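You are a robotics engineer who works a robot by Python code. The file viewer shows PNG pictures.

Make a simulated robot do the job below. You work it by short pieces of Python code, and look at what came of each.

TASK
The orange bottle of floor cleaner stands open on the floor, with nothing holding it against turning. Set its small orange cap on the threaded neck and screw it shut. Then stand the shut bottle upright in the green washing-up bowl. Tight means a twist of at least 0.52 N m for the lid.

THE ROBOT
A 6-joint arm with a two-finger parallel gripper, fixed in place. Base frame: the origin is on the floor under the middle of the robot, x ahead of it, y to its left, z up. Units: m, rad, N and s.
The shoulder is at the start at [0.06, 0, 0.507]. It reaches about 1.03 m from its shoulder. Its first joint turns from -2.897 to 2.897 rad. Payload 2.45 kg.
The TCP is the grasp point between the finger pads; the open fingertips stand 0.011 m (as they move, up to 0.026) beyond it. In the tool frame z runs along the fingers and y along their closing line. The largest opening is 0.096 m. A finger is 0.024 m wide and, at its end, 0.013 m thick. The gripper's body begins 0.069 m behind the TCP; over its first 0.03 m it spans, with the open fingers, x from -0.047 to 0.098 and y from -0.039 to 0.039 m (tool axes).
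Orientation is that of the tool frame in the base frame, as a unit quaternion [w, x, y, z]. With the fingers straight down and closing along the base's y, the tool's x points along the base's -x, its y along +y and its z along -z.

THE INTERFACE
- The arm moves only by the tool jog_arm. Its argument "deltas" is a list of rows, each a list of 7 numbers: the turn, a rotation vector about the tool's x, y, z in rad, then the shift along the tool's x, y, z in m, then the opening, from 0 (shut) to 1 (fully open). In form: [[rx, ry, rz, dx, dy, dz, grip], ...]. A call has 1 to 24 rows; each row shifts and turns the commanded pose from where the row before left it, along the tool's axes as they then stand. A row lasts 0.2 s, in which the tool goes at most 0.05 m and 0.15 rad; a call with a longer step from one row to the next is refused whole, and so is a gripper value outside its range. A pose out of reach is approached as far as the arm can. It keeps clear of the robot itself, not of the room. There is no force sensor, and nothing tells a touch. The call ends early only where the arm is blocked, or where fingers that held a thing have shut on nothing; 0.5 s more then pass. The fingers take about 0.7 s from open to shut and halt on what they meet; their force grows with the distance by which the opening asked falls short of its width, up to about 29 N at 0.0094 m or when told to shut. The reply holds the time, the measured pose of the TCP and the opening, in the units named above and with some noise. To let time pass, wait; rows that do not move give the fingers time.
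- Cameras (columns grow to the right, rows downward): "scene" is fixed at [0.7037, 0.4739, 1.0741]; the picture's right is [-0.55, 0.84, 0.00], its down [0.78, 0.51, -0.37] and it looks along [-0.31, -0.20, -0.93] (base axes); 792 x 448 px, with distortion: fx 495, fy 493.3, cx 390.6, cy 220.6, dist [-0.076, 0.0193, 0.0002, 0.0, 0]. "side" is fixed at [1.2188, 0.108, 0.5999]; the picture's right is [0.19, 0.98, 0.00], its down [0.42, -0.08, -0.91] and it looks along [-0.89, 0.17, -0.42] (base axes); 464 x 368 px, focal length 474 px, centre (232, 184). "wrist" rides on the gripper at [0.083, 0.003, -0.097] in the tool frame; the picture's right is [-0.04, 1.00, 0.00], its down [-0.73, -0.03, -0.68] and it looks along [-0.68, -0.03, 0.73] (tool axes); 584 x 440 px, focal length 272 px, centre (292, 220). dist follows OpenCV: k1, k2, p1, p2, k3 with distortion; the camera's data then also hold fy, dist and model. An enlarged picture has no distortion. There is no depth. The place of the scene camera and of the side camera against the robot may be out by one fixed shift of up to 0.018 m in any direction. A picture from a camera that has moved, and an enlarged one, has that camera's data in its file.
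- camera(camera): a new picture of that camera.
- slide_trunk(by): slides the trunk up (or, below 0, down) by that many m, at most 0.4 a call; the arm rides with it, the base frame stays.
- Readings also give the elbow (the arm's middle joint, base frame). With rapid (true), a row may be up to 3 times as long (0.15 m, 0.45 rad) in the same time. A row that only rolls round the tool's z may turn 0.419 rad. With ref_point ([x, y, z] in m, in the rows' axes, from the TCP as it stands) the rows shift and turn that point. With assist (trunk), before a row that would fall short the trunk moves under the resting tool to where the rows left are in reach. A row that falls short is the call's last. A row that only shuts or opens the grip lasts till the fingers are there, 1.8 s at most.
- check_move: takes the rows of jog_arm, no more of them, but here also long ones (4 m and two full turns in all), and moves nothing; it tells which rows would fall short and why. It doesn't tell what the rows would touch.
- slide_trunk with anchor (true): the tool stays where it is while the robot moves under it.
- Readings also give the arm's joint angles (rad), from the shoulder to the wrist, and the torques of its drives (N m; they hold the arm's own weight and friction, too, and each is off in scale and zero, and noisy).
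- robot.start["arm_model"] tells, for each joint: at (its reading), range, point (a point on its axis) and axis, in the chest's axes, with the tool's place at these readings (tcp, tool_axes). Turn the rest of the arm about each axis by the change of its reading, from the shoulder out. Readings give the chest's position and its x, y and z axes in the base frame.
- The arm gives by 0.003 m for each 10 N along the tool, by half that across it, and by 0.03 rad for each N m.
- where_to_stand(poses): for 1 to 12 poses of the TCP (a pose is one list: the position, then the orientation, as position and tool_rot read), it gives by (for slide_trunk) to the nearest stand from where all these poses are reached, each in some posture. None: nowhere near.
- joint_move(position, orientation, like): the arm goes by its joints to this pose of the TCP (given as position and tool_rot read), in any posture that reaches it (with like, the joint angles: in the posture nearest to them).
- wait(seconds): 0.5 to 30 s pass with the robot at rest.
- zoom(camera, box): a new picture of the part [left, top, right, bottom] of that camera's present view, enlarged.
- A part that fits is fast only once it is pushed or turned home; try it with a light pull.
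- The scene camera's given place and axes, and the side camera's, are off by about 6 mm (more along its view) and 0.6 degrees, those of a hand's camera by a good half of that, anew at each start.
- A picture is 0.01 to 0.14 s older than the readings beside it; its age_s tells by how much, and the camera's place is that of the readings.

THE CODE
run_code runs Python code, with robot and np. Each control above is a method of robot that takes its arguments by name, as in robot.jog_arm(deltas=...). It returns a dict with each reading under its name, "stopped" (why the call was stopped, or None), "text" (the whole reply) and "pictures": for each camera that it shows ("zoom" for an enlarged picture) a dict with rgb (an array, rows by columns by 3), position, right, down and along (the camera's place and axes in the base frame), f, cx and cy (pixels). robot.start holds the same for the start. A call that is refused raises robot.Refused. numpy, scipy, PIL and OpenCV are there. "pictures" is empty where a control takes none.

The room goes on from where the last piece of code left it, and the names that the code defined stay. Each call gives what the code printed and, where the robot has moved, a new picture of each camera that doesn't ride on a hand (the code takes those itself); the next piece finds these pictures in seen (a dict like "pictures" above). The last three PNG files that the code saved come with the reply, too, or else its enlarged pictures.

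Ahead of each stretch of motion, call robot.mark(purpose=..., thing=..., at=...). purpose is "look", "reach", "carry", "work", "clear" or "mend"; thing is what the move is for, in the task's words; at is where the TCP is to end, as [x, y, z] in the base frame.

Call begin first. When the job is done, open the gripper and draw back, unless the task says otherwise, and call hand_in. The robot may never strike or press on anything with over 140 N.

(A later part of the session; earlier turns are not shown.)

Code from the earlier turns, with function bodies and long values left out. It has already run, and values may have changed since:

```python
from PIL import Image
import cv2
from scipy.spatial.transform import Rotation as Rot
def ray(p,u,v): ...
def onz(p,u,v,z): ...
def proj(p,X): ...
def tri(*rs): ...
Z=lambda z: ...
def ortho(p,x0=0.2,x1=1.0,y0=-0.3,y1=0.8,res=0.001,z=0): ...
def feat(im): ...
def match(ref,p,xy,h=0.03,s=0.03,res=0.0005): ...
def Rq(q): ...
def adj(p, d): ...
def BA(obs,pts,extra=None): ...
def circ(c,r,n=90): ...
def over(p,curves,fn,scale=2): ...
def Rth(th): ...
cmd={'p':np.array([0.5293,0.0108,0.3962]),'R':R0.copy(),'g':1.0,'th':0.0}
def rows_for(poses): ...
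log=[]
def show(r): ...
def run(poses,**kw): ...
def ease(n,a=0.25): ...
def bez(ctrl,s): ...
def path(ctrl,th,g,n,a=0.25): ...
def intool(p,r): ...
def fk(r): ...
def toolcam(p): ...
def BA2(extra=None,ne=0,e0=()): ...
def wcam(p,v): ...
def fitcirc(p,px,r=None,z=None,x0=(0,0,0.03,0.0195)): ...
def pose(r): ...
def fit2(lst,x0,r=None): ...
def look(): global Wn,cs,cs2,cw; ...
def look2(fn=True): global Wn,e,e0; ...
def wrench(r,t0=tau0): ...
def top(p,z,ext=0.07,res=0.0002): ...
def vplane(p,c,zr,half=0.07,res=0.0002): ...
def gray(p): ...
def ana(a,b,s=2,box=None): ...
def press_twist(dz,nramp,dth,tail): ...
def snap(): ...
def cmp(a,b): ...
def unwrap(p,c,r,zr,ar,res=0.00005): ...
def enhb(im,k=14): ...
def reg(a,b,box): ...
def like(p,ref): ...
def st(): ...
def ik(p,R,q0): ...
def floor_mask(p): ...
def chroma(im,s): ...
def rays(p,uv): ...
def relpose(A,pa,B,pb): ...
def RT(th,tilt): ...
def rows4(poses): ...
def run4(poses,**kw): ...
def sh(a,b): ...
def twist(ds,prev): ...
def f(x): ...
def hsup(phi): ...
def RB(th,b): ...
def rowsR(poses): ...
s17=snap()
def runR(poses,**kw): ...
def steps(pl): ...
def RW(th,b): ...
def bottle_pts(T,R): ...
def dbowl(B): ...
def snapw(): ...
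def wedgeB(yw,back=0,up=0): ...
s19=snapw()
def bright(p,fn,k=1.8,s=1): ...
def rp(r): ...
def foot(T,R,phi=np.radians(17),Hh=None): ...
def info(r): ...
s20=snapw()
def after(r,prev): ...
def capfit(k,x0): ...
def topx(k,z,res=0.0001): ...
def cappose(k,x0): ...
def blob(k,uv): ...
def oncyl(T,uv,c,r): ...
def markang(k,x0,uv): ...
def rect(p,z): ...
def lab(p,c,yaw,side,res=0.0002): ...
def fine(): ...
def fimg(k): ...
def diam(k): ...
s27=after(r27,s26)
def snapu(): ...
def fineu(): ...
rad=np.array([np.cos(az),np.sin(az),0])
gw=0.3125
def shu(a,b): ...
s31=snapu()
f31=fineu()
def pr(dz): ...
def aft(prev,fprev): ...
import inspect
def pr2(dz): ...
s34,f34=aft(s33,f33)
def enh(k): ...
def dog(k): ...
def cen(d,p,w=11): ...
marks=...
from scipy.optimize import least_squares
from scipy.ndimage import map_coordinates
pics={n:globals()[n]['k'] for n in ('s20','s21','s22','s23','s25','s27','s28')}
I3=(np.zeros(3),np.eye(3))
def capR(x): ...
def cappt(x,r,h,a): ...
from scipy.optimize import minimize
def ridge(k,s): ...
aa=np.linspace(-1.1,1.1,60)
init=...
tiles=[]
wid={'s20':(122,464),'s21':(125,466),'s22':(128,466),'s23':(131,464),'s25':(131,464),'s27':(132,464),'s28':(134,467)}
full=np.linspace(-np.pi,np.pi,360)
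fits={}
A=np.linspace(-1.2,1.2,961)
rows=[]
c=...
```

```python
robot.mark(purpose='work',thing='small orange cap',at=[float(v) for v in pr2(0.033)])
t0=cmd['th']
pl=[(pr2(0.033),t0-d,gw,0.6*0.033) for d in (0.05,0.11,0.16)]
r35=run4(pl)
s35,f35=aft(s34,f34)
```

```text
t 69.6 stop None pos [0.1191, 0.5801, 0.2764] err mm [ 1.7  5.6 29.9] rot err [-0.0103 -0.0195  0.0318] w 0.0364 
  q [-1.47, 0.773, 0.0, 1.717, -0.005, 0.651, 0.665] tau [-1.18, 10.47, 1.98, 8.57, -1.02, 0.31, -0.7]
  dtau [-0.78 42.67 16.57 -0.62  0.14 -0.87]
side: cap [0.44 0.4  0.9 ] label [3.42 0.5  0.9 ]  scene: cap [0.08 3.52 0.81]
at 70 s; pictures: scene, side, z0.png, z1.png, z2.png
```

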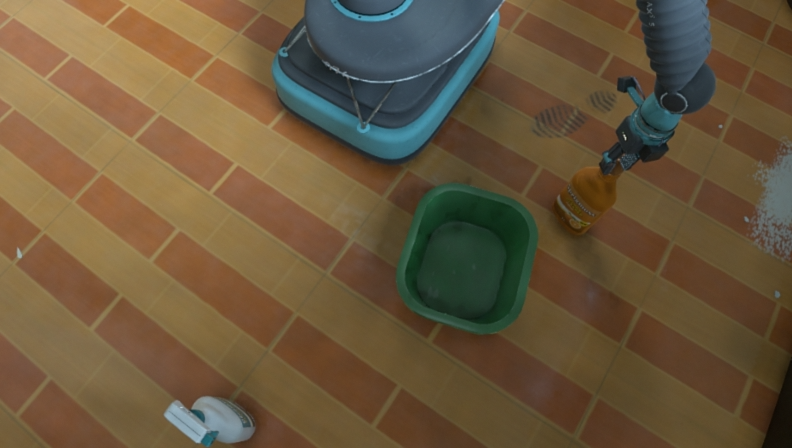

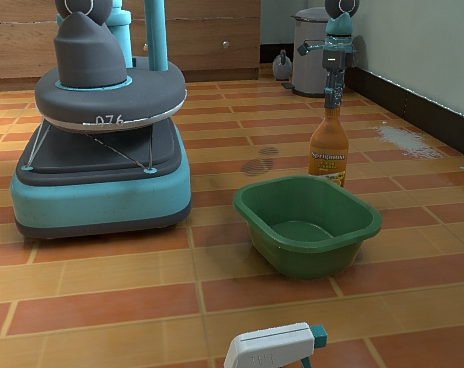

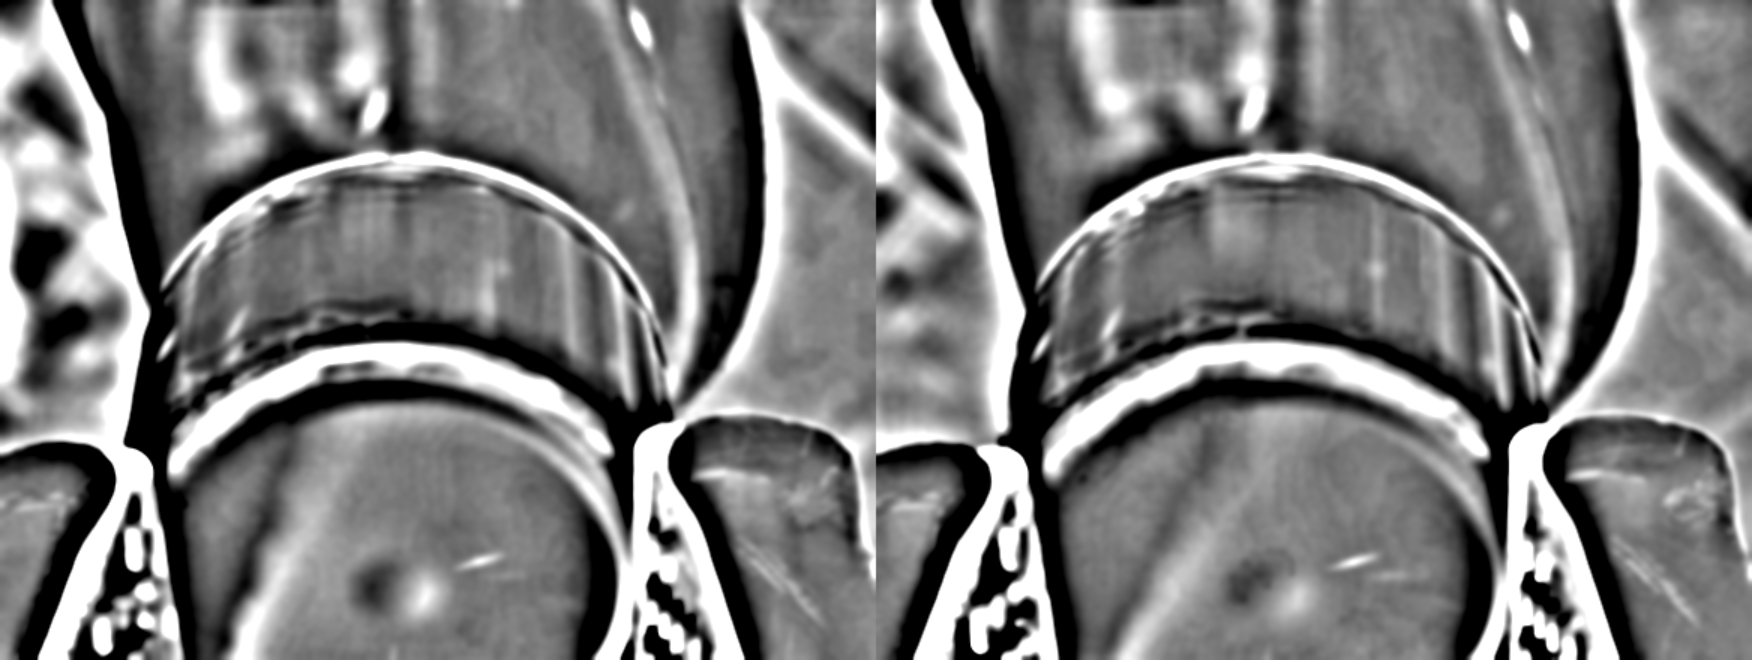

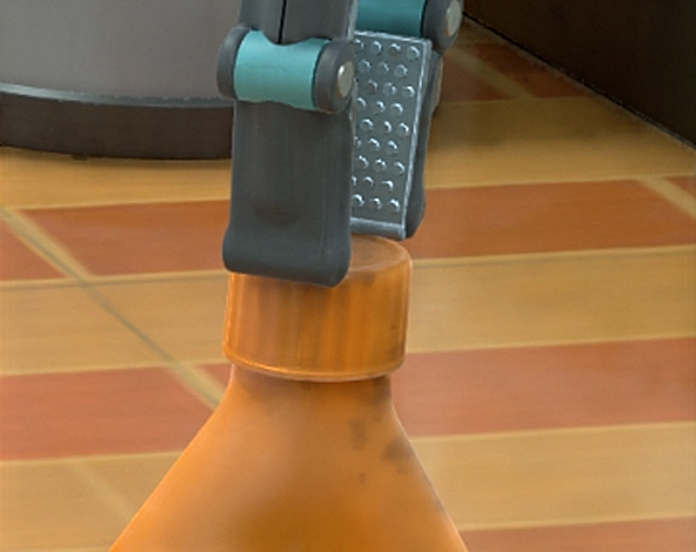

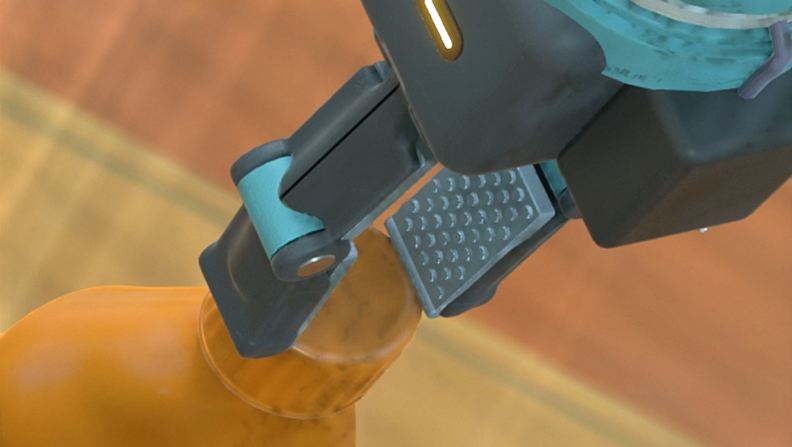

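```python
for i,(c,r) in enumerate(log):
    R1=Rq(r['tool_rot']);R2=fk(r)[1]
    e1=Rot.from_matrix(c['R'].T@R1).as_rotvec();e2=Rot.from_matrix(c['R'].T@R2).as_rotvec()
    gt=R1.T@np.array([0,0,-9.81])
    print(i,'q7 %.2f'%r['joint angles'][6],'rollerr %.4f %.4f'%(e1[2],e2[2]),'tau7 %.2f'%r['joint torques'][6],'g_tool',np.round(gt[:2],1),'perr(tool) mm',np.round(R1.T@(np.array(r['position'])-c['p'])*1e3,1))
d=dog(f35);print({m:tuple(float(v) for v in cen(d,p,14 if m=='top' else 9)) for m,p in marks.items()})
```

```text
0 q7 -1.53 rollerr 0.0035 0.0032 tau7 0.21 g_tool [-0. -0.] perr(tool) mm [-0.1 -1.2  1. ]
1 q7 -1.53 rollerr 0.0035 0.0031 tau7 0.18 g_tool [-0. -0.] perr(tool) mm [-0.2  2.3  0.3]
2 q7 -2.88 rollerr -0.0008 -0.0000 tau7 0.14 g_tool [ 0. -0.] perr(tool) mm [1.2 1.5 0.4]
3 q7 -2.87 rollerr 0.0011 0.0014 tau7 0.19 g_tool [-0.1 -0. ] perr(tool) mm [ 0.2  1.7 -2.3]
4 q7 0.27 rollerr 0.0007 -0.0010 tau7 0.23 g_tool [0. 0.] perr(tool) mm [-0.   0.1 -1.7]
5 q7 1.62 rollerr -0.0055 -0.0061 tau7 0.28 g_tool [ 0. -0.] perr(tool) mm [-0.6  1.5 -6.7]
6 q7 2.85 rollerr -0.0076 -0.0091 tau7 0.19 g_tool [-0.1 -0. ] perr(tool) mm [ 2.   0.5 -7.5]
7 q7 0.46 rollerr -0.0021 -0.0056 tau7 0.20 g_tool [0. 0.] perr(tool) mm [-1.2  0.2  0.4]
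8 q7 0.47 rollerr -0.0041 -0.0037 tau7 0.18 g_tool [0. 0.] perr(tool) mm [ -2.5   1.2 -11.2]
9 q7 0.66 rollerr -0.0100 -0.0117 tau7 0.32 g_tool [ 0.1 -0. ] perr(tool) mm [ -4.1   2.2 -14.4]
10 q7 1.07 rollerr -0.0054 -0.0058 tau7 0.30 g_tool [ 0.1 -0.2] perr(tool) mm [ -2.6   4.6 -15.6]
11 q7 2.78 rollerr -0.0064 -0.0068 tau7 0.33 g_tool [-0.1 -0.1] perr(tool) mm [  3.9   0.9 -10.7]
12 q7 1.32 rollerr -0.0027 -0.0030 tau7 0.16 g_tool [0. 0.] perr(tool) mm [1.1 0.9 1.7]
13 q7 1.32 rollerr -0.0027 -0.0021 tau7 0.19 g_tool [ 0.  -0.1] perr(tool) mm [ -0.6   1.7 -11.8]
14 q7 1.32 rollerr -0.0046 -0.0050 tau7 0.07 g_tool [0. 0.] perr(tool) mm [ -0.2   1.6 -11. ]
15 q7 1.34 rollerr -0.0138 -0.0140 tau7 0.34 g_tool [0. 0.] perr(tool) mm [ -0.3   1.9 -11.1]
16 q7 -0.10 rollerr 0.0030 0.0020 tau7 0.17 g_tool [ 0. -0.] perr(tool) mm [-0.7 -0.7  1.3]
17 q7 1.48 rollerr -0.0042 -0.0022 tau7 0.17 g_tool [ 0.2 -1.7] perr(tool) mm [ 0.8 -0.3  2.1]
18 q7 1.45 rollerr -0.0035 -0.0022 tau7 0.27 g_tool [ 0.7 -7.4] perr(tool) mm [ 0.3 -3.8  3.9]
19 q7 1.46 rollerr -0.0034 -0.0043 tau7 0.12 g_tool [ 0.7 -7.4] perr(tool) mm [ 1.  -1.1 -3.2]
20 q7 1.75 rollerr -0.0325 -0.0319 tau7 0.62 g_tool [-1.3 -7.4] perr(tool) mm [-0.1  2.  -4.5]
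21 q7 2.03 rollerr -0.0267 -0.0266 tau7 0.63 g_tool [-3. -7.] perr(tool) mm [-1.1  2.3 -4.9]
22 q7 2.29 rollerr -0.0315 -0.0321 tau7 0.71 g_tool [-4.6 -6. ] perr(tool) mm [ 1.1  2.  -4.9]
23 q7 2.37 rollerr -0.0268 -0.0267 tau7 0.68 g_tool [-5.4 -5.4] perr(tool) mm [-1.2  3.5 -3.4]
24 q7 2.20 rollerr -0.0125 -0.0115 tau7 0.52 g_tool [-5.5 -5.2] perr(tool) mm [ 6.1  2.6 -5. ]
25 q7 2.39 rollerr -0.0276 -0.0285 tau7 0.66 g_tool [-6.1 -4.5] perr(tool) mm [ 0.4  3.2 -4.6]
26 q7 0.45 rollerr -0.0045 -0.0038 tau7 0.14 g_tool [0.1 0. ] perr(tool) mm [ 1.5 -0.2  1.7]
27 q7 0.45 rollerr -0.0045 -0.0049 tau7 0.15 g_tool [0.1 0. ] perr(tool) mm [ 1.6 -2.4 -1.2]
28 q7 0.43 rollerr -0.0045 -0.0047 tau7 0.17 g_tool [-0. -0.] perr(tool) mm [ 1.  -1.4  1.4]
29 q7 0.43 rollerr -0.0028 -0.0045 tau7 0.20 g_tool [0. 0.] perr(tool) mm [-2.  -0.2 -7.7]
30 q7 0.48 rollerr -0.0255 -0.0245 tau7 0.65 g_tool [ 0.  -0.1] perr(tool) mm [ -4.2   1.  -17.7]
31 q7 0.63 rollerr -0.0249 -0.0246 tau7 0.71 g_tool [0.  0.1] perr(tool) mm [ -4.9   2.6 -23.3]
32 q7 0.75 rollerr -0.0375 -0.0397 tau7 0.85 g_tool [ 0. -0.] perr(tool) mm [ -4.9   3.3 -29.9]
33 q7 0.67 rollerr 0.0318 0.0310 tau7 -0.70 g_tool [0. 0.] perr(tool) mm [ -5.3   2.6 -29.9]
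{'sh1': (251.2, 72.4), 'sh2': (428.2, 20.5), 'sh3': (416.4, 143.3), 'top': (318.7, 373.9), 'side': (155.9, 216.5)}
at 70 s; pictures: none, as the robot has not moved
```

```python
def pr3(dz): return pr2(dz)-rad*0.02*max(dz-0.033,0)
robot.mark(purpose='work',thing='small orange cap',at=[float(v) for v in pr3(0.042)])
t0=cmd['th'];g2=0.025/0.096
pl=[(pr3(dz),t0+d,g2,0.6*dz) for dz,d in ((0.033,0.02),(0.034,0.035),(0.036,0.035),(0.038,0.035),(0.040,0.035),(0.042,0.04))]
pl+=[(pr3(0.042),t0+d,g2,0.6*0.042) for d in (0.08,0.13,0.18,0.21)]
r36=run4(pl)
s36,f36=aft(s35,f35)
print(r36['chest axes'],r36['chest position'])
d=dog(f36);print({m:tuple(float(v) for v in cen(d,p,14 if m=='top' else 9)) for m,p in marks.items()})
```

```text
t 70.7 stop stopped in row 4: the arm was blocked; the commanded pose is now the measured one pos [0.1185, 0.5806, 0.2775] err mm [ 1.3  8.  40. ] rot err [-0.0123 -0.0273 -0.171 ] w 0.0248 
  q [-1.473, 0.766, 0.0, 1.717, -0.012, 0.656, 0.681] tau [0.12, -26.31, 1.7, -6.79, -0.28, 0.01, 0.09]
  dtau [ 0.52  5.89  1.21  0.12 -0.16 -0.08]
side: cap [ 0.05 -0.43  0.97] label [ 0.22 -0.04  1.  ]  scene: cap [19.97 -5.02  0.53]
[[1.0, 0.0002, 0.0001], [-0.0002, 1.0, 0.0], [-0.0001, 0.0, 1.0]] [-0.0007, 0.0008, 0.5063]
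{'sh1': (243.2, 62.9), 'sh2': (422.1, 10.5), 'sh3': (409.3, 132.3), 'top': (309.7, 360.9), 'side': (147.9, 205.7)}
at 71 s; pictures: scene, side, z0.png, z1.png, z2.png
```

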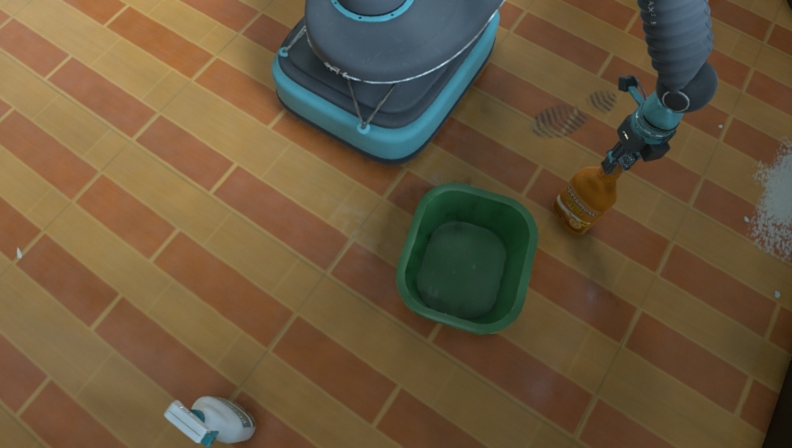

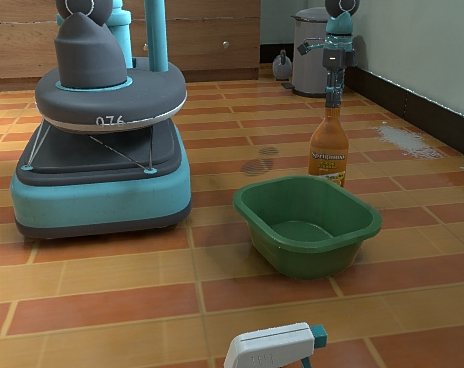

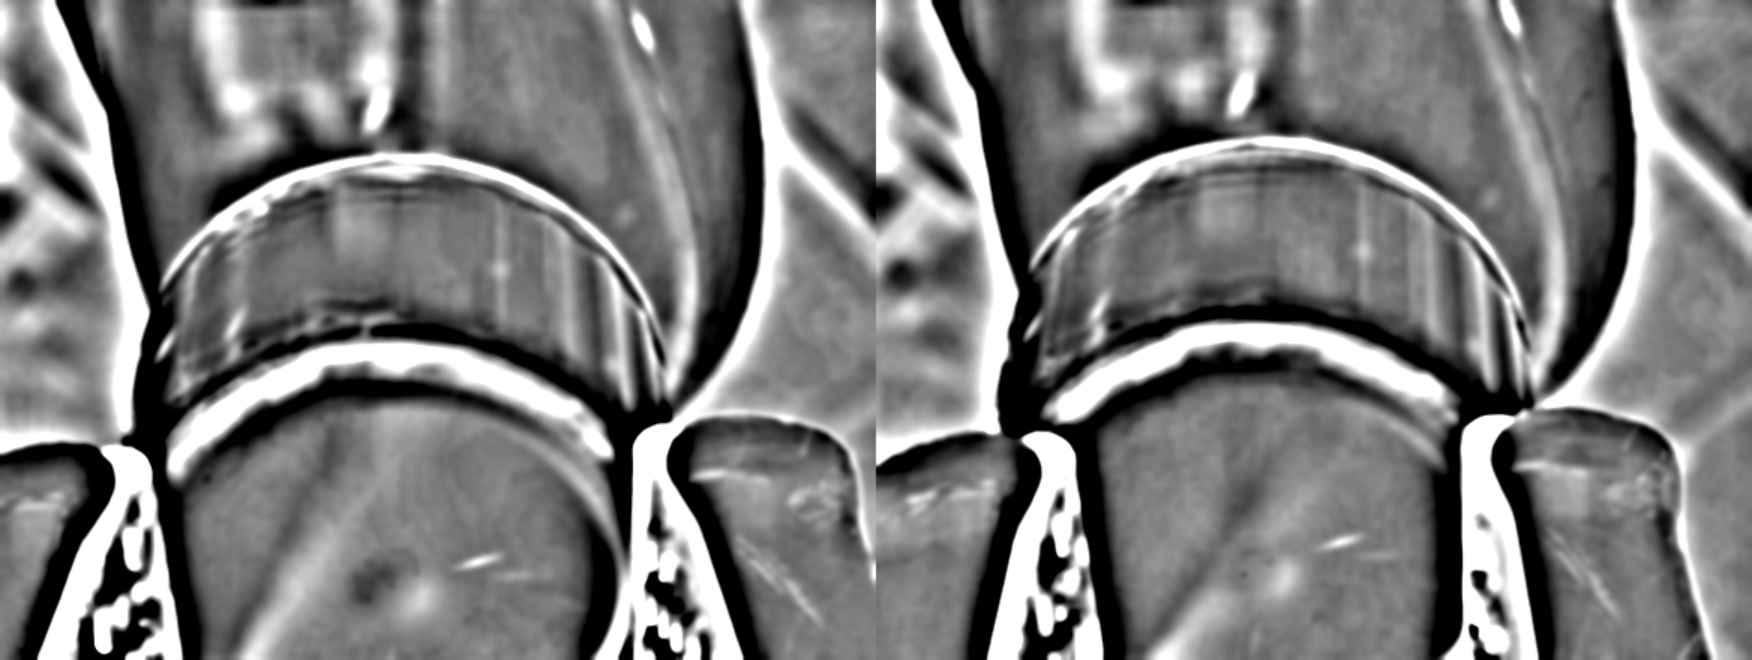

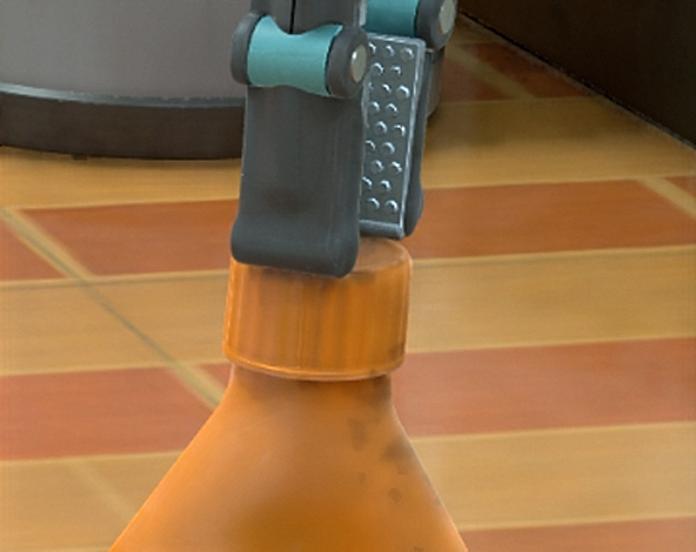

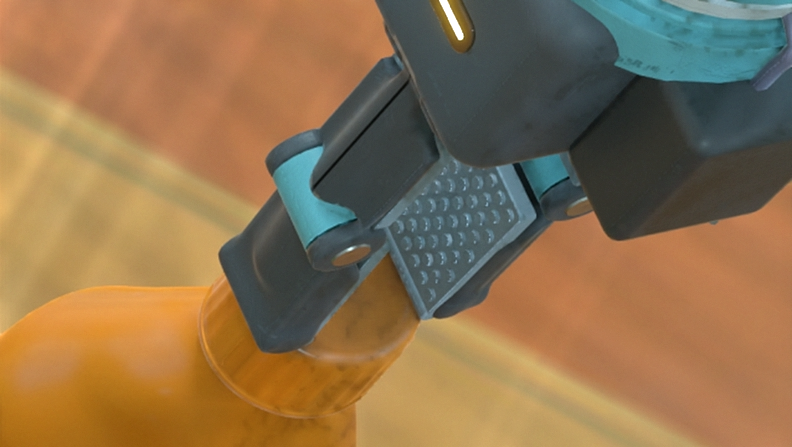

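```python
L=[]
for n in ['k7','k7b','k8','k9','k10','s10','s11','s12','s13','s14','s16','s17']:
    v=globals()[n];v=v if 'rgb' in v else v.get('k')
    print(n,v['rgb'].shape,np.round(v['position'],3),v['f'],v['cx'],v['cy'])
    im=enh(v).copy();im=cv2.resize(im,(584,440));cv2.putText(im,n,(10,30),0,1,255,2);L.append(im)
Image.fromarray(np.vstack([np.hstack(L[0:3]),np.hstack(L[3:6])])).save('z0.png')
Image.fromarray(np.vstack([np.hstack(L[6:9]),np.hstack(L[9:12])])).save('z1.png')
```

```text
k7 (440, 584, 3) [0.739 0.465 0.349] 1140.1 321.3 314.3
k7b (440, 584, 3) [0.739 0.465 0.349] 882.7 298.5 617.4
k8 (440, 584, 3) [0.599 0.399 0.348] 1140.1 321.3 314.3
k9 (440, 584, 3) [0.6   0.401 0.348] 1140.1 321.3 314.3
k10 (440, 584, 3) [0.601 0.417 0.348] 1140.1 321.3 314.3
s10 (440, 584, 3) [0.601 0.417 0.348] 1140.1 321.3 314.3
s11 (440, 584, 3) [0.607 0.445 0.343] 1140.1 321.3 314.3
s12 (440, 584, 3) [0.731 0.469 0.346] 1140.1 321.3 314.3
s13 (440, 584, 3) [0.622 0.464 0.35 ] 1140.1 321.3 314.3
s14 (440, 584, 3) [0.618 0.462 0.35 ] 1140.1 321.3 314.3
s16 (440, 584, 3) [0.623 0.464 0.35 ] 1140.1 321.3 314.3
s17 (440, 584, 3) [0.614 0.354 0.346] 1140.1 321.3 314.3
at 71 s; pictures: z0.png, z1.png
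```

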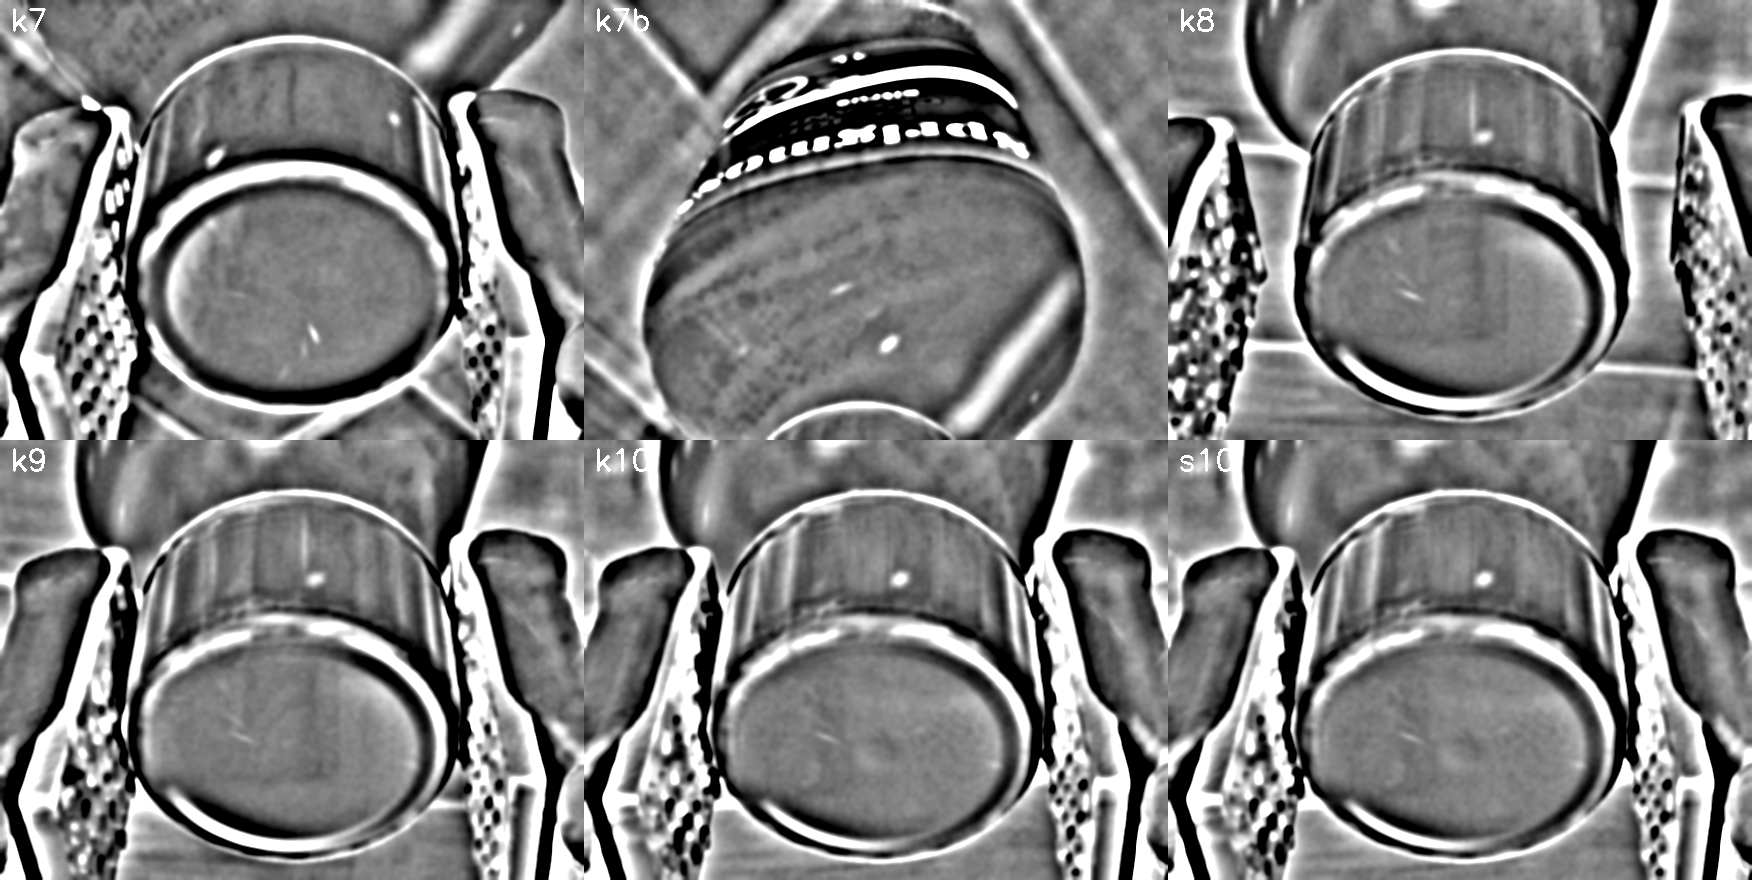

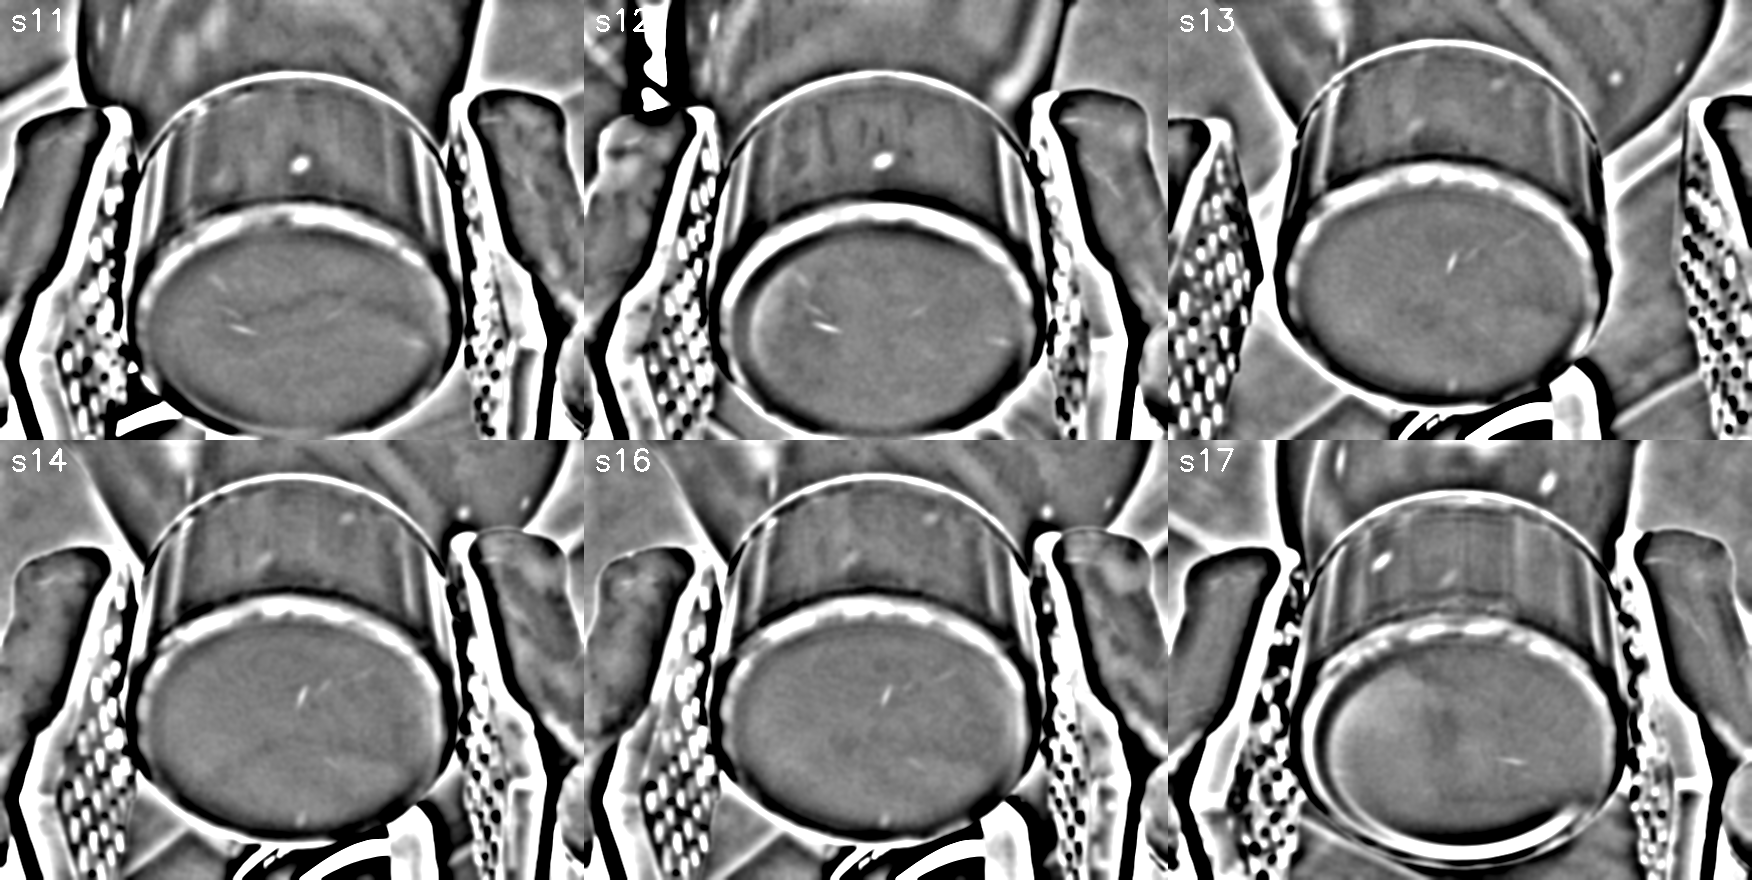

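```python
L=[];M=[]
for n in ['s10','s11','s12']:
    v=globals()[n]['m'];print(n,v['f'],v['cx'],v['cy'])
    im=enh(v).copy();cv2.putText(im,n,(10,30),0,1,255,2);L.append(cv2.cvtColor(im,cv2.COLOR_GRAY2RGB));M.append(np.clip(v['rgb']*1.6,0,255).astype(np.uint8))
Image.fromarray(np.vstack([np.hstack(L),np.hstack(M)])).save('z0.png')
```

```text
s10 1442.3 276.1 1060.2
s11 1442.3 276.1 1060.2
s12 1442.3 276.1 1060.2
at 71 s; pictures: z0.png
```

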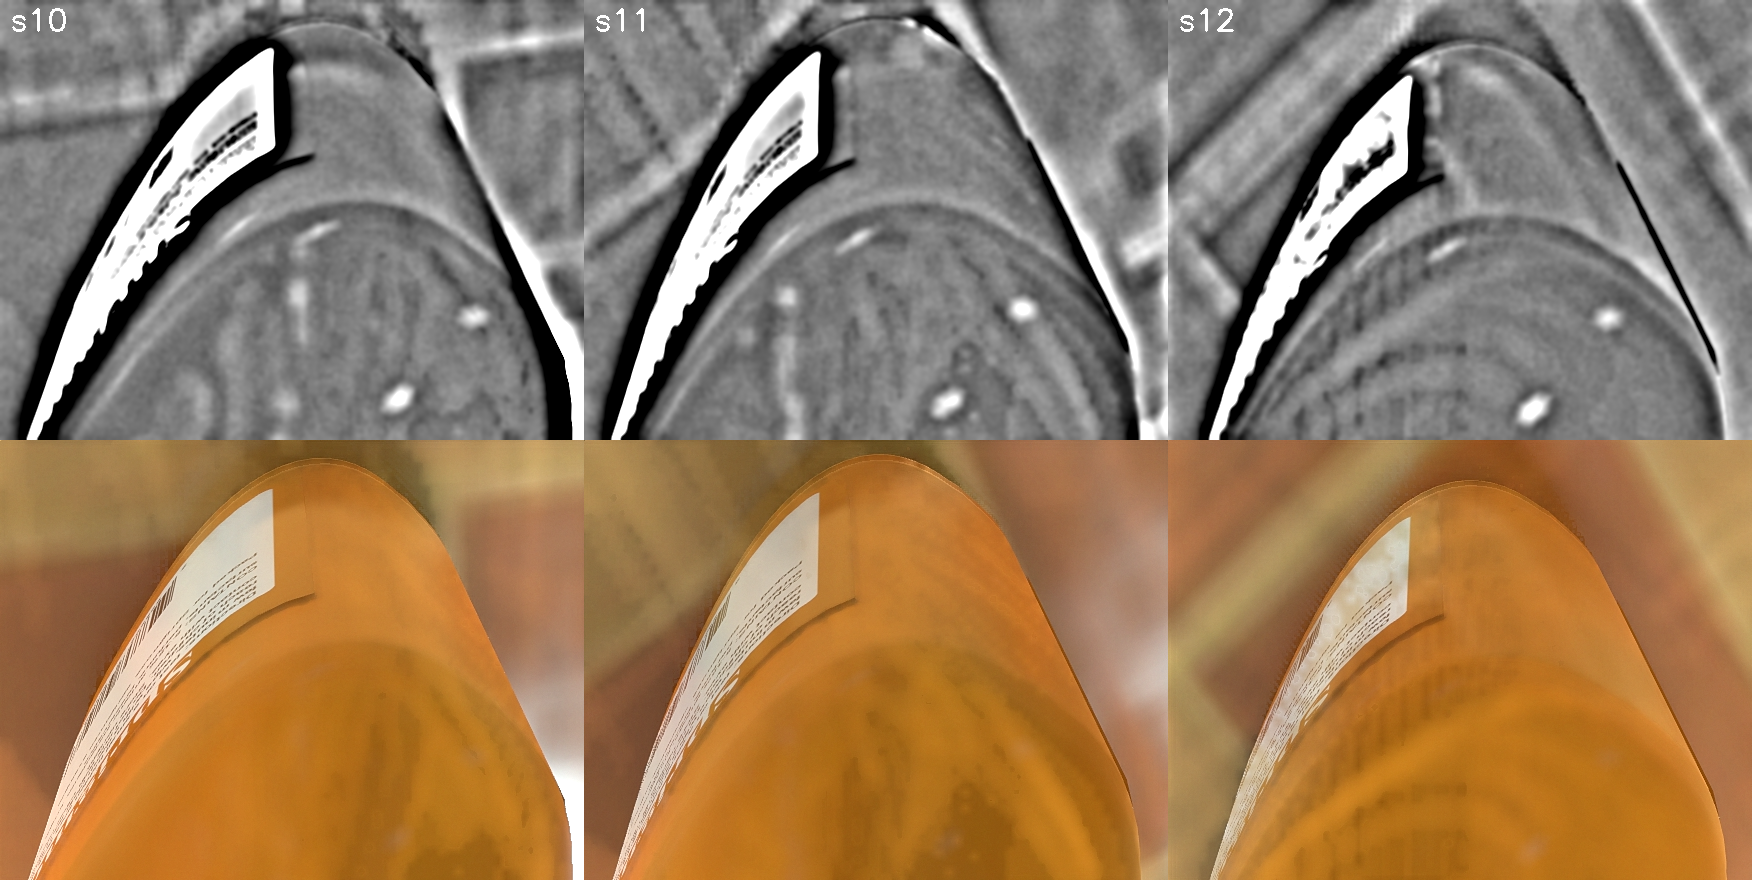

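```python
for i in (16,17,18,19,20,22,25,26):
    c,r=log[i];t,R=pose(r);print(i,'cmd',np.round(c['p'],4),'meas',np.round(t,4),'\n Rc',np.round(c['R'].T,3).tolist(),'\n Rm',np.round(R.T,3).tolist(),r['chest position'],r['chest axes'][2])
def b(p,k=1.6): return cv2.resize(np.clip(p['rgb']*k,0,255).astype(np.uint8),(584,440))
Image.fromarray(np.vstack([np.hstack([b(s17['m']),b(s20['m']),b(s36['m'])]),np.hstack([b(s19['s']),b(s20['s']),b(s27['s'])])])).save('z0.png')
Image.fromarray(np.hstack([b(s19['W']),b(s20['W']),b(s27['W'])])).save('z1.png')
import types
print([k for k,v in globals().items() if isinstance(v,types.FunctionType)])
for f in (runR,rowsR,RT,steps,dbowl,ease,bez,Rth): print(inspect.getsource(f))
```

```text
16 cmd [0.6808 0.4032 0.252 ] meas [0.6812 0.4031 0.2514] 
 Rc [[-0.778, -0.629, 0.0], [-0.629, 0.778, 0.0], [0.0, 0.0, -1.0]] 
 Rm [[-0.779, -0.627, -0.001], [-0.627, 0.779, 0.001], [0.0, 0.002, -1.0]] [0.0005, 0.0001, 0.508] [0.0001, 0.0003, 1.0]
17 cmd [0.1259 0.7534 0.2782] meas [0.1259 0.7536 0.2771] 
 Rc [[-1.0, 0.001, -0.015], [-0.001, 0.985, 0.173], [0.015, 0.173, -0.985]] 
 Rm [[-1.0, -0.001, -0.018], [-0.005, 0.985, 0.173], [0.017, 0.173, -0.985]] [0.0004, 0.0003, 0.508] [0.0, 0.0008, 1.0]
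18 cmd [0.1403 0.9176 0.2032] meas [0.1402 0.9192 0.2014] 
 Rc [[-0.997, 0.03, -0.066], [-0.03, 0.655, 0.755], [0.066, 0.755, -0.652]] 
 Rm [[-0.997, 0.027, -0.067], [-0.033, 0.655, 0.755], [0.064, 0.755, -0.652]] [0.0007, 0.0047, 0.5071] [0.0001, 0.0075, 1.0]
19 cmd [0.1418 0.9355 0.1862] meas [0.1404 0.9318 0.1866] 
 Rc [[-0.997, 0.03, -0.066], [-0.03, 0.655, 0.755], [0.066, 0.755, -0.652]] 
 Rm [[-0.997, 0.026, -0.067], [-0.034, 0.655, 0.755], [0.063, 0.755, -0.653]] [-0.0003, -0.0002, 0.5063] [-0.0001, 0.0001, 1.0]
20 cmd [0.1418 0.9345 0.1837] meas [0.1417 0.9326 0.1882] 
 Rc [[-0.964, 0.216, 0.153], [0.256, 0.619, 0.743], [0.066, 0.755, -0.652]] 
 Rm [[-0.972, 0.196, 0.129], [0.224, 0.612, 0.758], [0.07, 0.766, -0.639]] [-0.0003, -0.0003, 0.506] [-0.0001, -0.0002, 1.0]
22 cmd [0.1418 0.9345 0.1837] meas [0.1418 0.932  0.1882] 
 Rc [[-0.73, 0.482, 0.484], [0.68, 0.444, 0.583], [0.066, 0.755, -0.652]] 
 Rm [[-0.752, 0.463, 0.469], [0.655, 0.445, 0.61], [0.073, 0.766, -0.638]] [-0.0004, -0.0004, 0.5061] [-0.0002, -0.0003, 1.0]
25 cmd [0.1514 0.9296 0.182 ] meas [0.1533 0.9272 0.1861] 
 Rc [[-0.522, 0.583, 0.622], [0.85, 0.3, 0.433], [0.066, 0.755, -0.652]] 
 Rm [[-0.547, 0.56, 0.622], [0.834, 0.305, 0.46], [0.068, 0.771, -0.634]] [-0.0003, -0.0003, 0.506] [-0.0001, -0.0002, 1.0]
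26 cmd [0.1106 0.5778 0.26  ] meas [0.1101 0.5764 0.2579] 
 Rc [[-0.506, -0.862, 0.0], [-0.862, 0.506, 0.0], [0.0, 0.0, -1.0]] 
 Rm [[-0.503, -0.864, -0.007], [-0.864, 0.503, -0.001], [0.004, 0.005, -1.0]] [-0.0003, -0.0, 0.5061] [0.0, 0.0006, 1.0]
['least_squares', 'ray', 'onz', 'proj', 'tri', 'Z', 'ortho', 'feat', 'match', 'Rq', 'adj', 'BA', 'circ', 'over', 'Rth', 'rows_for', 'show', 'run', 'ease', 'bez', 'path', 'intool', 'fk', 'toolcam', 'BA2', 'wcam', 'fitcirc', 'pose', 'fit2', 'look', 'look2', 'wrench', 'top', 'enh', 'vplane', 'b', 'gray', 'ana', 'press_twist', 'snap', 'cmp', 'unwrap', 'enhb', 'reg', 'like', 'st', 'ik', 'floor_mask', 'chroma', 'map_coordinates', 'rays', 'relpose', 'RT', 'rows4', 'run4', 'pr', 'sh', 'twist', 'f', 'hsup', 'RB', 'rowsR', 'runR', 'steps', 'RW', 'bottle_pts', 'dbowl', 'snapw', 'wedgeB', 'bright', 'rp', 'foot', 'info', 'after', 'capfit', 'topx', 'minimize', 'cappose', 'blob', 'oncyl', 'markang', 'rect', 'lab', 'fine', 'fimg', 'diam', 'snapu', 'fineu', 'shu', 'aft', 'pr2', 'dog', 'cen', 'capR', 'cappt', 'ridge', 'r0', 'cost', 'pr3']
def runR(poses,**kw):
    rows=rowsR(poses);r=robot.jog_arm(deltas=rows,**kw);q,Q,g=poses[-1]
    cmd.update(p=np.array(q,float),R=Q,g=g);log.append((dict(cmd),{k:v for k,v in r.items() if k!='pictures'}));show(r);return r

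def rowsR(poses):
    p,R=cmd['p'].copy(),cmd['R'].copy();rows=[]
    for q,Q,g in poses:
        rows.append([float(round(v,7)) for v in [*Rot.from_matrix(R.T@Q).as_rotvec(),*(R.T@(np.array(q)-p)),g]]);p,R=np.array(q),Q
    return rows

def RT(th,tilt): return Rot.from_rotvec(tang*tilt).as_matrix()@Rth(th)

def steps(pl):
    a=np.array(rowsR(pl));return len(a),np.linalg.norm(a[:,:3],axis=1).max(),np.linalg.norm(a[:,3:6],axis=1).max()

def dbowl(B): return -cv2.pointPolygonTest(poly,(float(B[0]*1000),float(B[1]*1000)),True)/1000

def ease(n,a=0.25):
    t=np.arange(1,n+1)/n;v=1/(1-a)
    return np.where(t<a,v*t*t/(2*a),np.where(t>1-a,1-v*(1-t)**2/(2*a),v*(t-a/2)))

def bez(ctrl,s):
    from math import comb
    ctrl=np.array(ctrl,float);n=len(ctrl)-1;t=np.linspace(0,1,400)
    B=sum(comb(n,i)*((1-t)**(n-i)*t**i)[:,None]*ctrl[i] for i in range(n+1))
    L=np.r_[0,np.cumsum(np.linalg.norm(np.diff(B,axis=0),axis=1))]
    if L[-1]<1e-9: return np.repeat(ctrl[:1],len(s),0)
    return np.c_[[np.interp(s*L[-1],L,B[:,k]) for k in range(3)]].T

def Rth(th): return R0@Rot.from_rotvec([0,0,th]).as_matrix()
at 71 s; pictures: z0.png, z1.png
```

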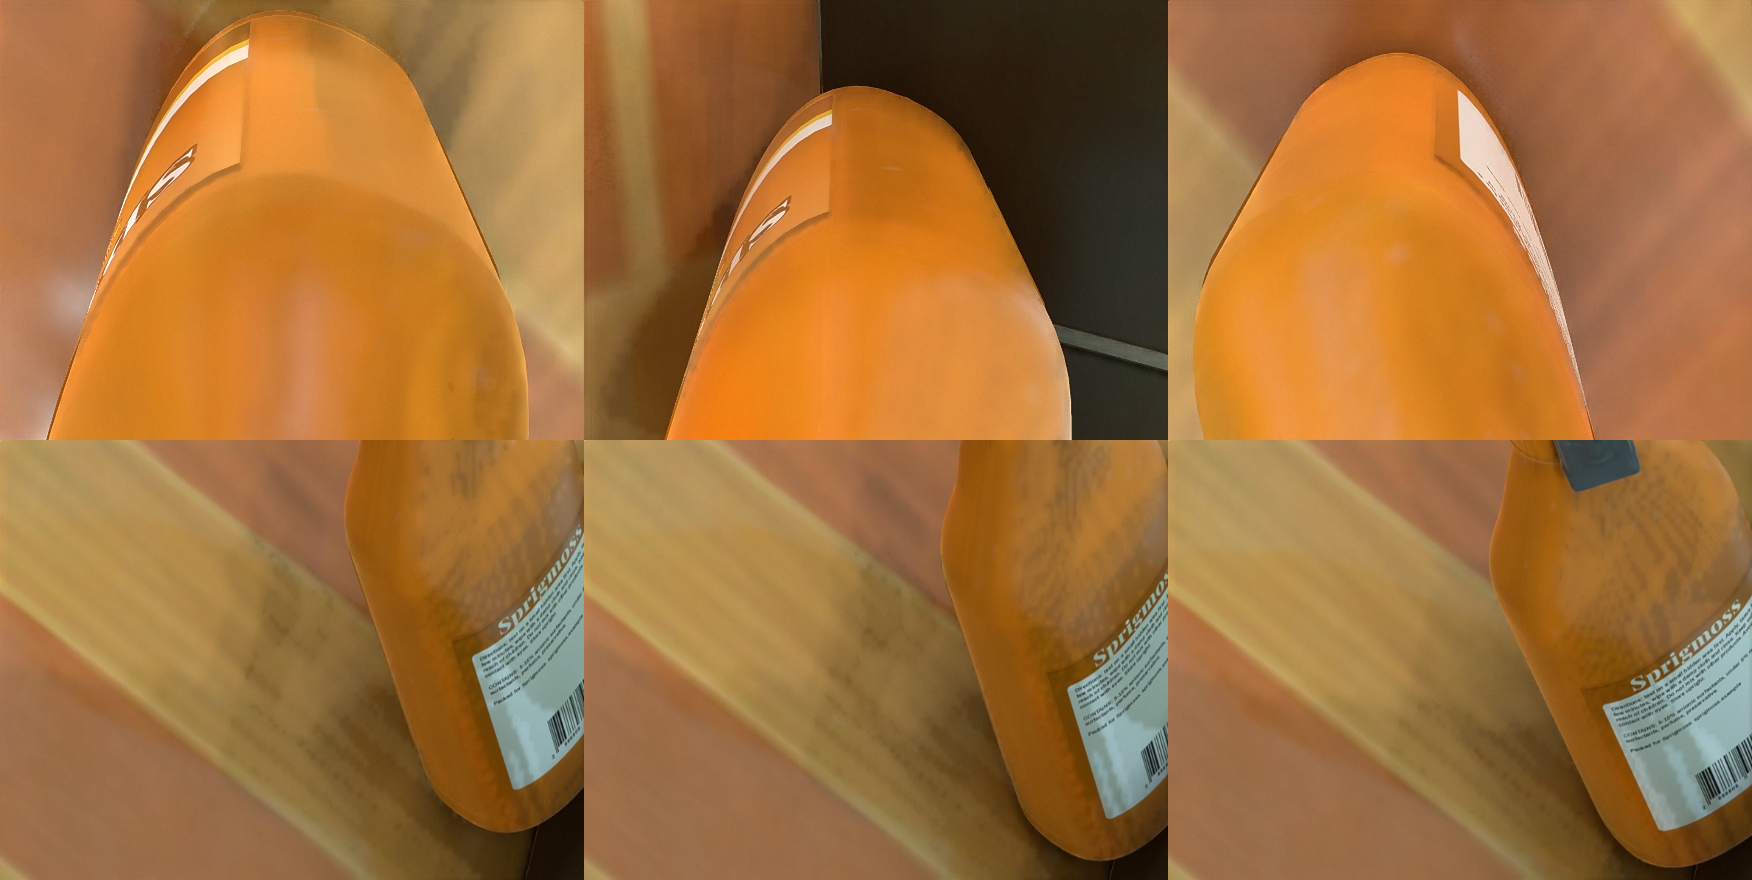

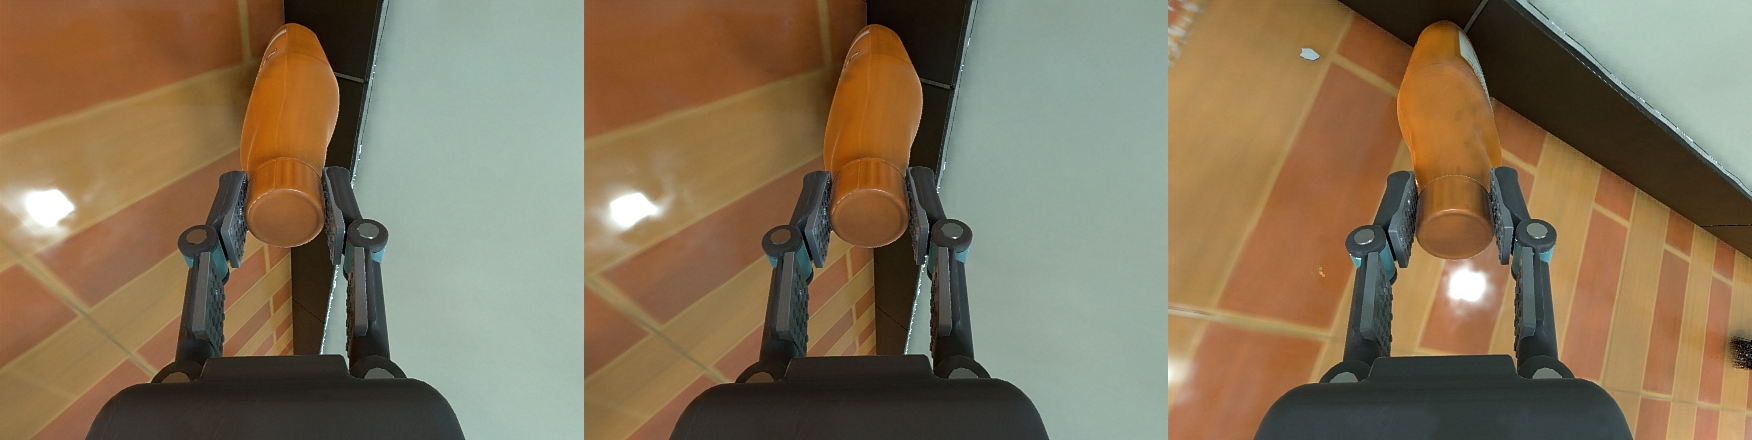

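```python
for i in range(17,26):
    c,r=log[i];t,R=pose(r)
    print(i,'perr tool(first frame) mm',np.round(log[19][0]['R'].T@(np.array(r['position'])-c['p'])*1e3,1),np.round(log[19][0]['R'].T@(np.array(r['chest axes']).T@(fk(r)[0]-r['chest position'])+r['chest position']-c['p'])*1e3,1),'roterr',np.round(log[19][0]['R'].T@Rot.from_matrix(Rq(r['tool_rot'])@c['R'].T).as_rotvec(),4))
```

```text
17 perr tool(first frame) mm [ 0.9 -1.6  1.4] [-0.7 -0.3  0.5] roterr [-0.0007  0.0008 -0.0048]
18 perr tool(first frame) mm [ 0.3 -3.8  3.9] [ 0.7 -3.5  3.6] roterr [ 0.0035  0.0024 -0.0035]
19 perr tool(first frame) mm [ 1.  -1.1 -3.2] [ 1.3 -3.1 -3.1] roterr [ 0.0008  0.0023 -0.0034]
20 perr tool(first frame) mm [-0.6  1.8 -4.5] [-0.   2.6 -4.4] roterr [-0.0154 -0.0051 -0.0325]
21 perr tool(first frame) mm [-2.   1.3 -4.9] [-1.   2.4 -4.5] roterr [-0.0243 -0.0072 -0.0267]
22 perr tool(first frame) mm [-0.5  2.1 -5. ] [-0.4  1.7 -4.7] roterr [-0.0181 -0.0076 -0.0315]
23 perr tool(first frame) mm [-3.5  1.3 -3.5] [-1.7  0.2 -3.7] roterr [-0.0238 -0.0061 -0.0268]
24 perr tool(first frame) mm [ 1.8  6.2 -5.2] [ 2.3  4.1 -5.2] roterr [-0.0262  0.008  -0.0125]
25 perr tool(first frame) mm [-2.5  1.9 -4.7] [-2.8  0.9 -4.1] roterr [-0.024  -0.0024 -0.0276]
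at 71 s; pictures: none, as the robot has not moved
```

```python
def rayt(c,uv):
    d=c['along']+c['right']*(uv[0]-c['cx'])/c['f']+c['down']*(uv[1]-c['cy'])/c['f'];return c['position'],d
x31=fits['f31'].copy();x31[3:]=0
def oncylr(c,uv,r):
    o,d=rayt(c,uv);o2=o[:2]-x31[:2];a=d[:2]@d[:2];bq=2*o2@d[:2];cc=o2@o2-r*r;t=(-bq-np.sqrt(max(bq*bq-4*a*cc,0)))/(2*a);return o+t*d
def onh(c,uv,h):
    o,d=rayt(c,uv);return o+d*(x31[2]+h-o[2])/d[2]
def tm(A,B,p,w=13,s=16):
    x,y=int(round(p[0])),int(round(p[1]));y0=max(y-w,0);T=A[y0:y+w+1,x-w:x+w+1];ys=max(y0-s,0)
    Bp=np.pad(B,((s,s),(s,s)));rr=cv2.matchTemplate(Bp[y0:y+w+1+2*s,x-w:x+w+1+2*s],T,cv2.TM_CCOEFF_NORMED)
    rr2=cv2.resize(rr,None,fx=10,fy=10,interpolation=cv2.INTER_CUBIC);i,j=np.unravel_index(rr2.argmax(),rr2.shape);return np.array([(j+.5)/10-.5-s,(i+.5)/10-.5-s]),rr.max()
c=wcam(f31,I3);cm=wcam(s31['m'],I3)
P={'sh1':(248.5,65.7),'sh2':(425.9,16),'sh3':(413.9,134.3),'top':(316.7,364.1),'side':(156.2,206.4),'side3':(330,171)}
X={'sh1':oncylr(c,P['sh1'],0.018),'sh2':onh(c,P['sh2'],0.055),'sh3':onh(c,P['sh3'],0.05),'top':onh(c,P['top'],0),'side':oncylr(c,P['side'],0.0195),'side3':oncylr(c,P['side3'],0.0195)}
PM=[(292,160),(292,92),(228,254)];XM=[oncylr(cm,p,0.05) for p in PM]
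def vstripe(d): return d-cv2.blur(d,(1,41))
def arcshift(A,B,h,r):
    out=[]
    for a in np.linspace(-1.0,1.0,9):
        aa_=a+np.linspace(-0.1,0.1,15);uv=proj(c,cappt(fits['f31'],r,h,aa_));t=uv[-1]-uv[0];n=np.array([-t[1],t[0]])/np.linalg.norm(t);s=np.arange(-18,18,0.1)
        pk=[]
        for D in (A,B):
            pr_=np.mean([map_coordinates(D,[u[1]+s*n[1],u[0]+s*n[0]],order=1) for u in uv],0);w=np.clip(pr_-0.6*pr_.max(),0,None);pk.append((w*s).sum()/w.sum())
        out.append((cappt(fits['f31'],r,h,[a])[0],n,pk[1]-pk[0]))
    return out
for n in ('32','33','34','35','36'):
    A=dog(f31);B=dog(globals()['f'+n]);sh_={m:(tm(vstripe(A),vstripe(B),p) if m.startswith('side') else tm(A,B,p)) for m,p in P.items()}
    Am=dog(s31['m']);Bm=dog(globals()['s'+n]['m']);shm=[tm(Am,Bm,p,16,24) for p in PM]
    arcs=arcshift(A,B,0.0235,0.0195)
    def res(v):
        def mv(Xp,cap):
            q=Xp-x31[:3]
            if cap:q=Rot.from_rotvec([0,0,v[6]]).apply(q)
            return x31[:3]+v[:3]*1e-3+Rot.from_rotvec(v[3:6]).apply(q)
        e=[proj(c,mv(X[m],not m.startswith('sh')))[0]-proj(c,X[m])[0]-sh_[m][0] for m in P]
        e+=[0.5*(proj(cm,mv(Xp,0))[0]-proj(cm,Xp)[0]-s_[0]) for Xp,s_ in zip(XM,shm)]
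        e+=[[0.7*((proj(c,mv(Xp,0))[0]-proj(c,Xp)[0])@nn-dd)] for Xp,nn,dd in arcs]
        return np.concatenate(e)
    o=least_squares(res,np.zeros(7),loss='soft_l1',f_scale=0.5);rms=np.sqrt(np.mean(o.fun**2));sd=np.sqrt(np.diag(np.linalg.inv(o.jac.T@o.jac)))*rms
    print(n,'cap on neck %.4f +- %.4f'%(o.x[6],sd[6]),'pose',np.round(o.x[:6],4),'rms %.2f'%rms,{m:round(float(v[1]),2) for m,v in sh_.items()})
```

```text
32 cap on neck 0.0051 +- 0.0186 pose [ 0.0858  0.1759 -1.0686  0.0038  0.0021 -0.0028] rms 2.59 {'sh1': 0.99, 'sh2': 0.99, 'sh3': 0.98, 'top': 0.99, 'side': 0.95, 'side3': 0.93}
33 cap on neck 0.0118 +- 0.0259 pose [ 0.0489 -0.2455 -1.2283 -0.0031  0.0011 -0.0004] rms 2.64 {'sh1': 0.95, 'sh2': 0.98, 'sh3': 0.94, 'top': 0.99, 'side': 0.91, 'side3': 0.93}
34 cap on neck 0.0184 +- 0.0250 pose [-0.2204  0.2642 -1.2237  0.001   0.0009 -0.0064] rms 2.47 {'sh1': 0.96, 'sh2': 0.97, 'sh3': 0.84, 'top': 0.98, 'side': 0.88, 'side3': 0.95}
35 cap on neck -0.0033 +- 0.0194 pose [-0.213   0.1689 -1.3527  0.0002  0.0028  0.0072] rms 2.48 {'sh1': 0.95, 'sh2': 0.97, 'sh3': 0.86, 'top': 0.99, 'side': 0.84, 'side3': 0.95}
code88:23: RuntimeWarning: invalid value encountered in scalar divide
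  pr_=np.mean([map_coordinates(D,[u[1]+s*n[1],u[0]+s*n[0]],order=1) for u in uv],0);w=np.clip(pr_-0.6*pr_.max(),0,None);pk.append((w*s).sum()/w.sum())
Traceback (most recent call last):
  File "code88", line 39, in <module>
    o=least_squares(res,np.zeros(7),loss='soft_l1',f_scale=0.5);rms=np.sqrt(np.mean(o.fun**2));sd=np.sqrt(np.diag(np.linalg.inv(o.jac.T@o.jac)))*rms
ValueError: Residuals are not finite in the initial point.
at 71 s; pictures: none, as the robot has not moved
```

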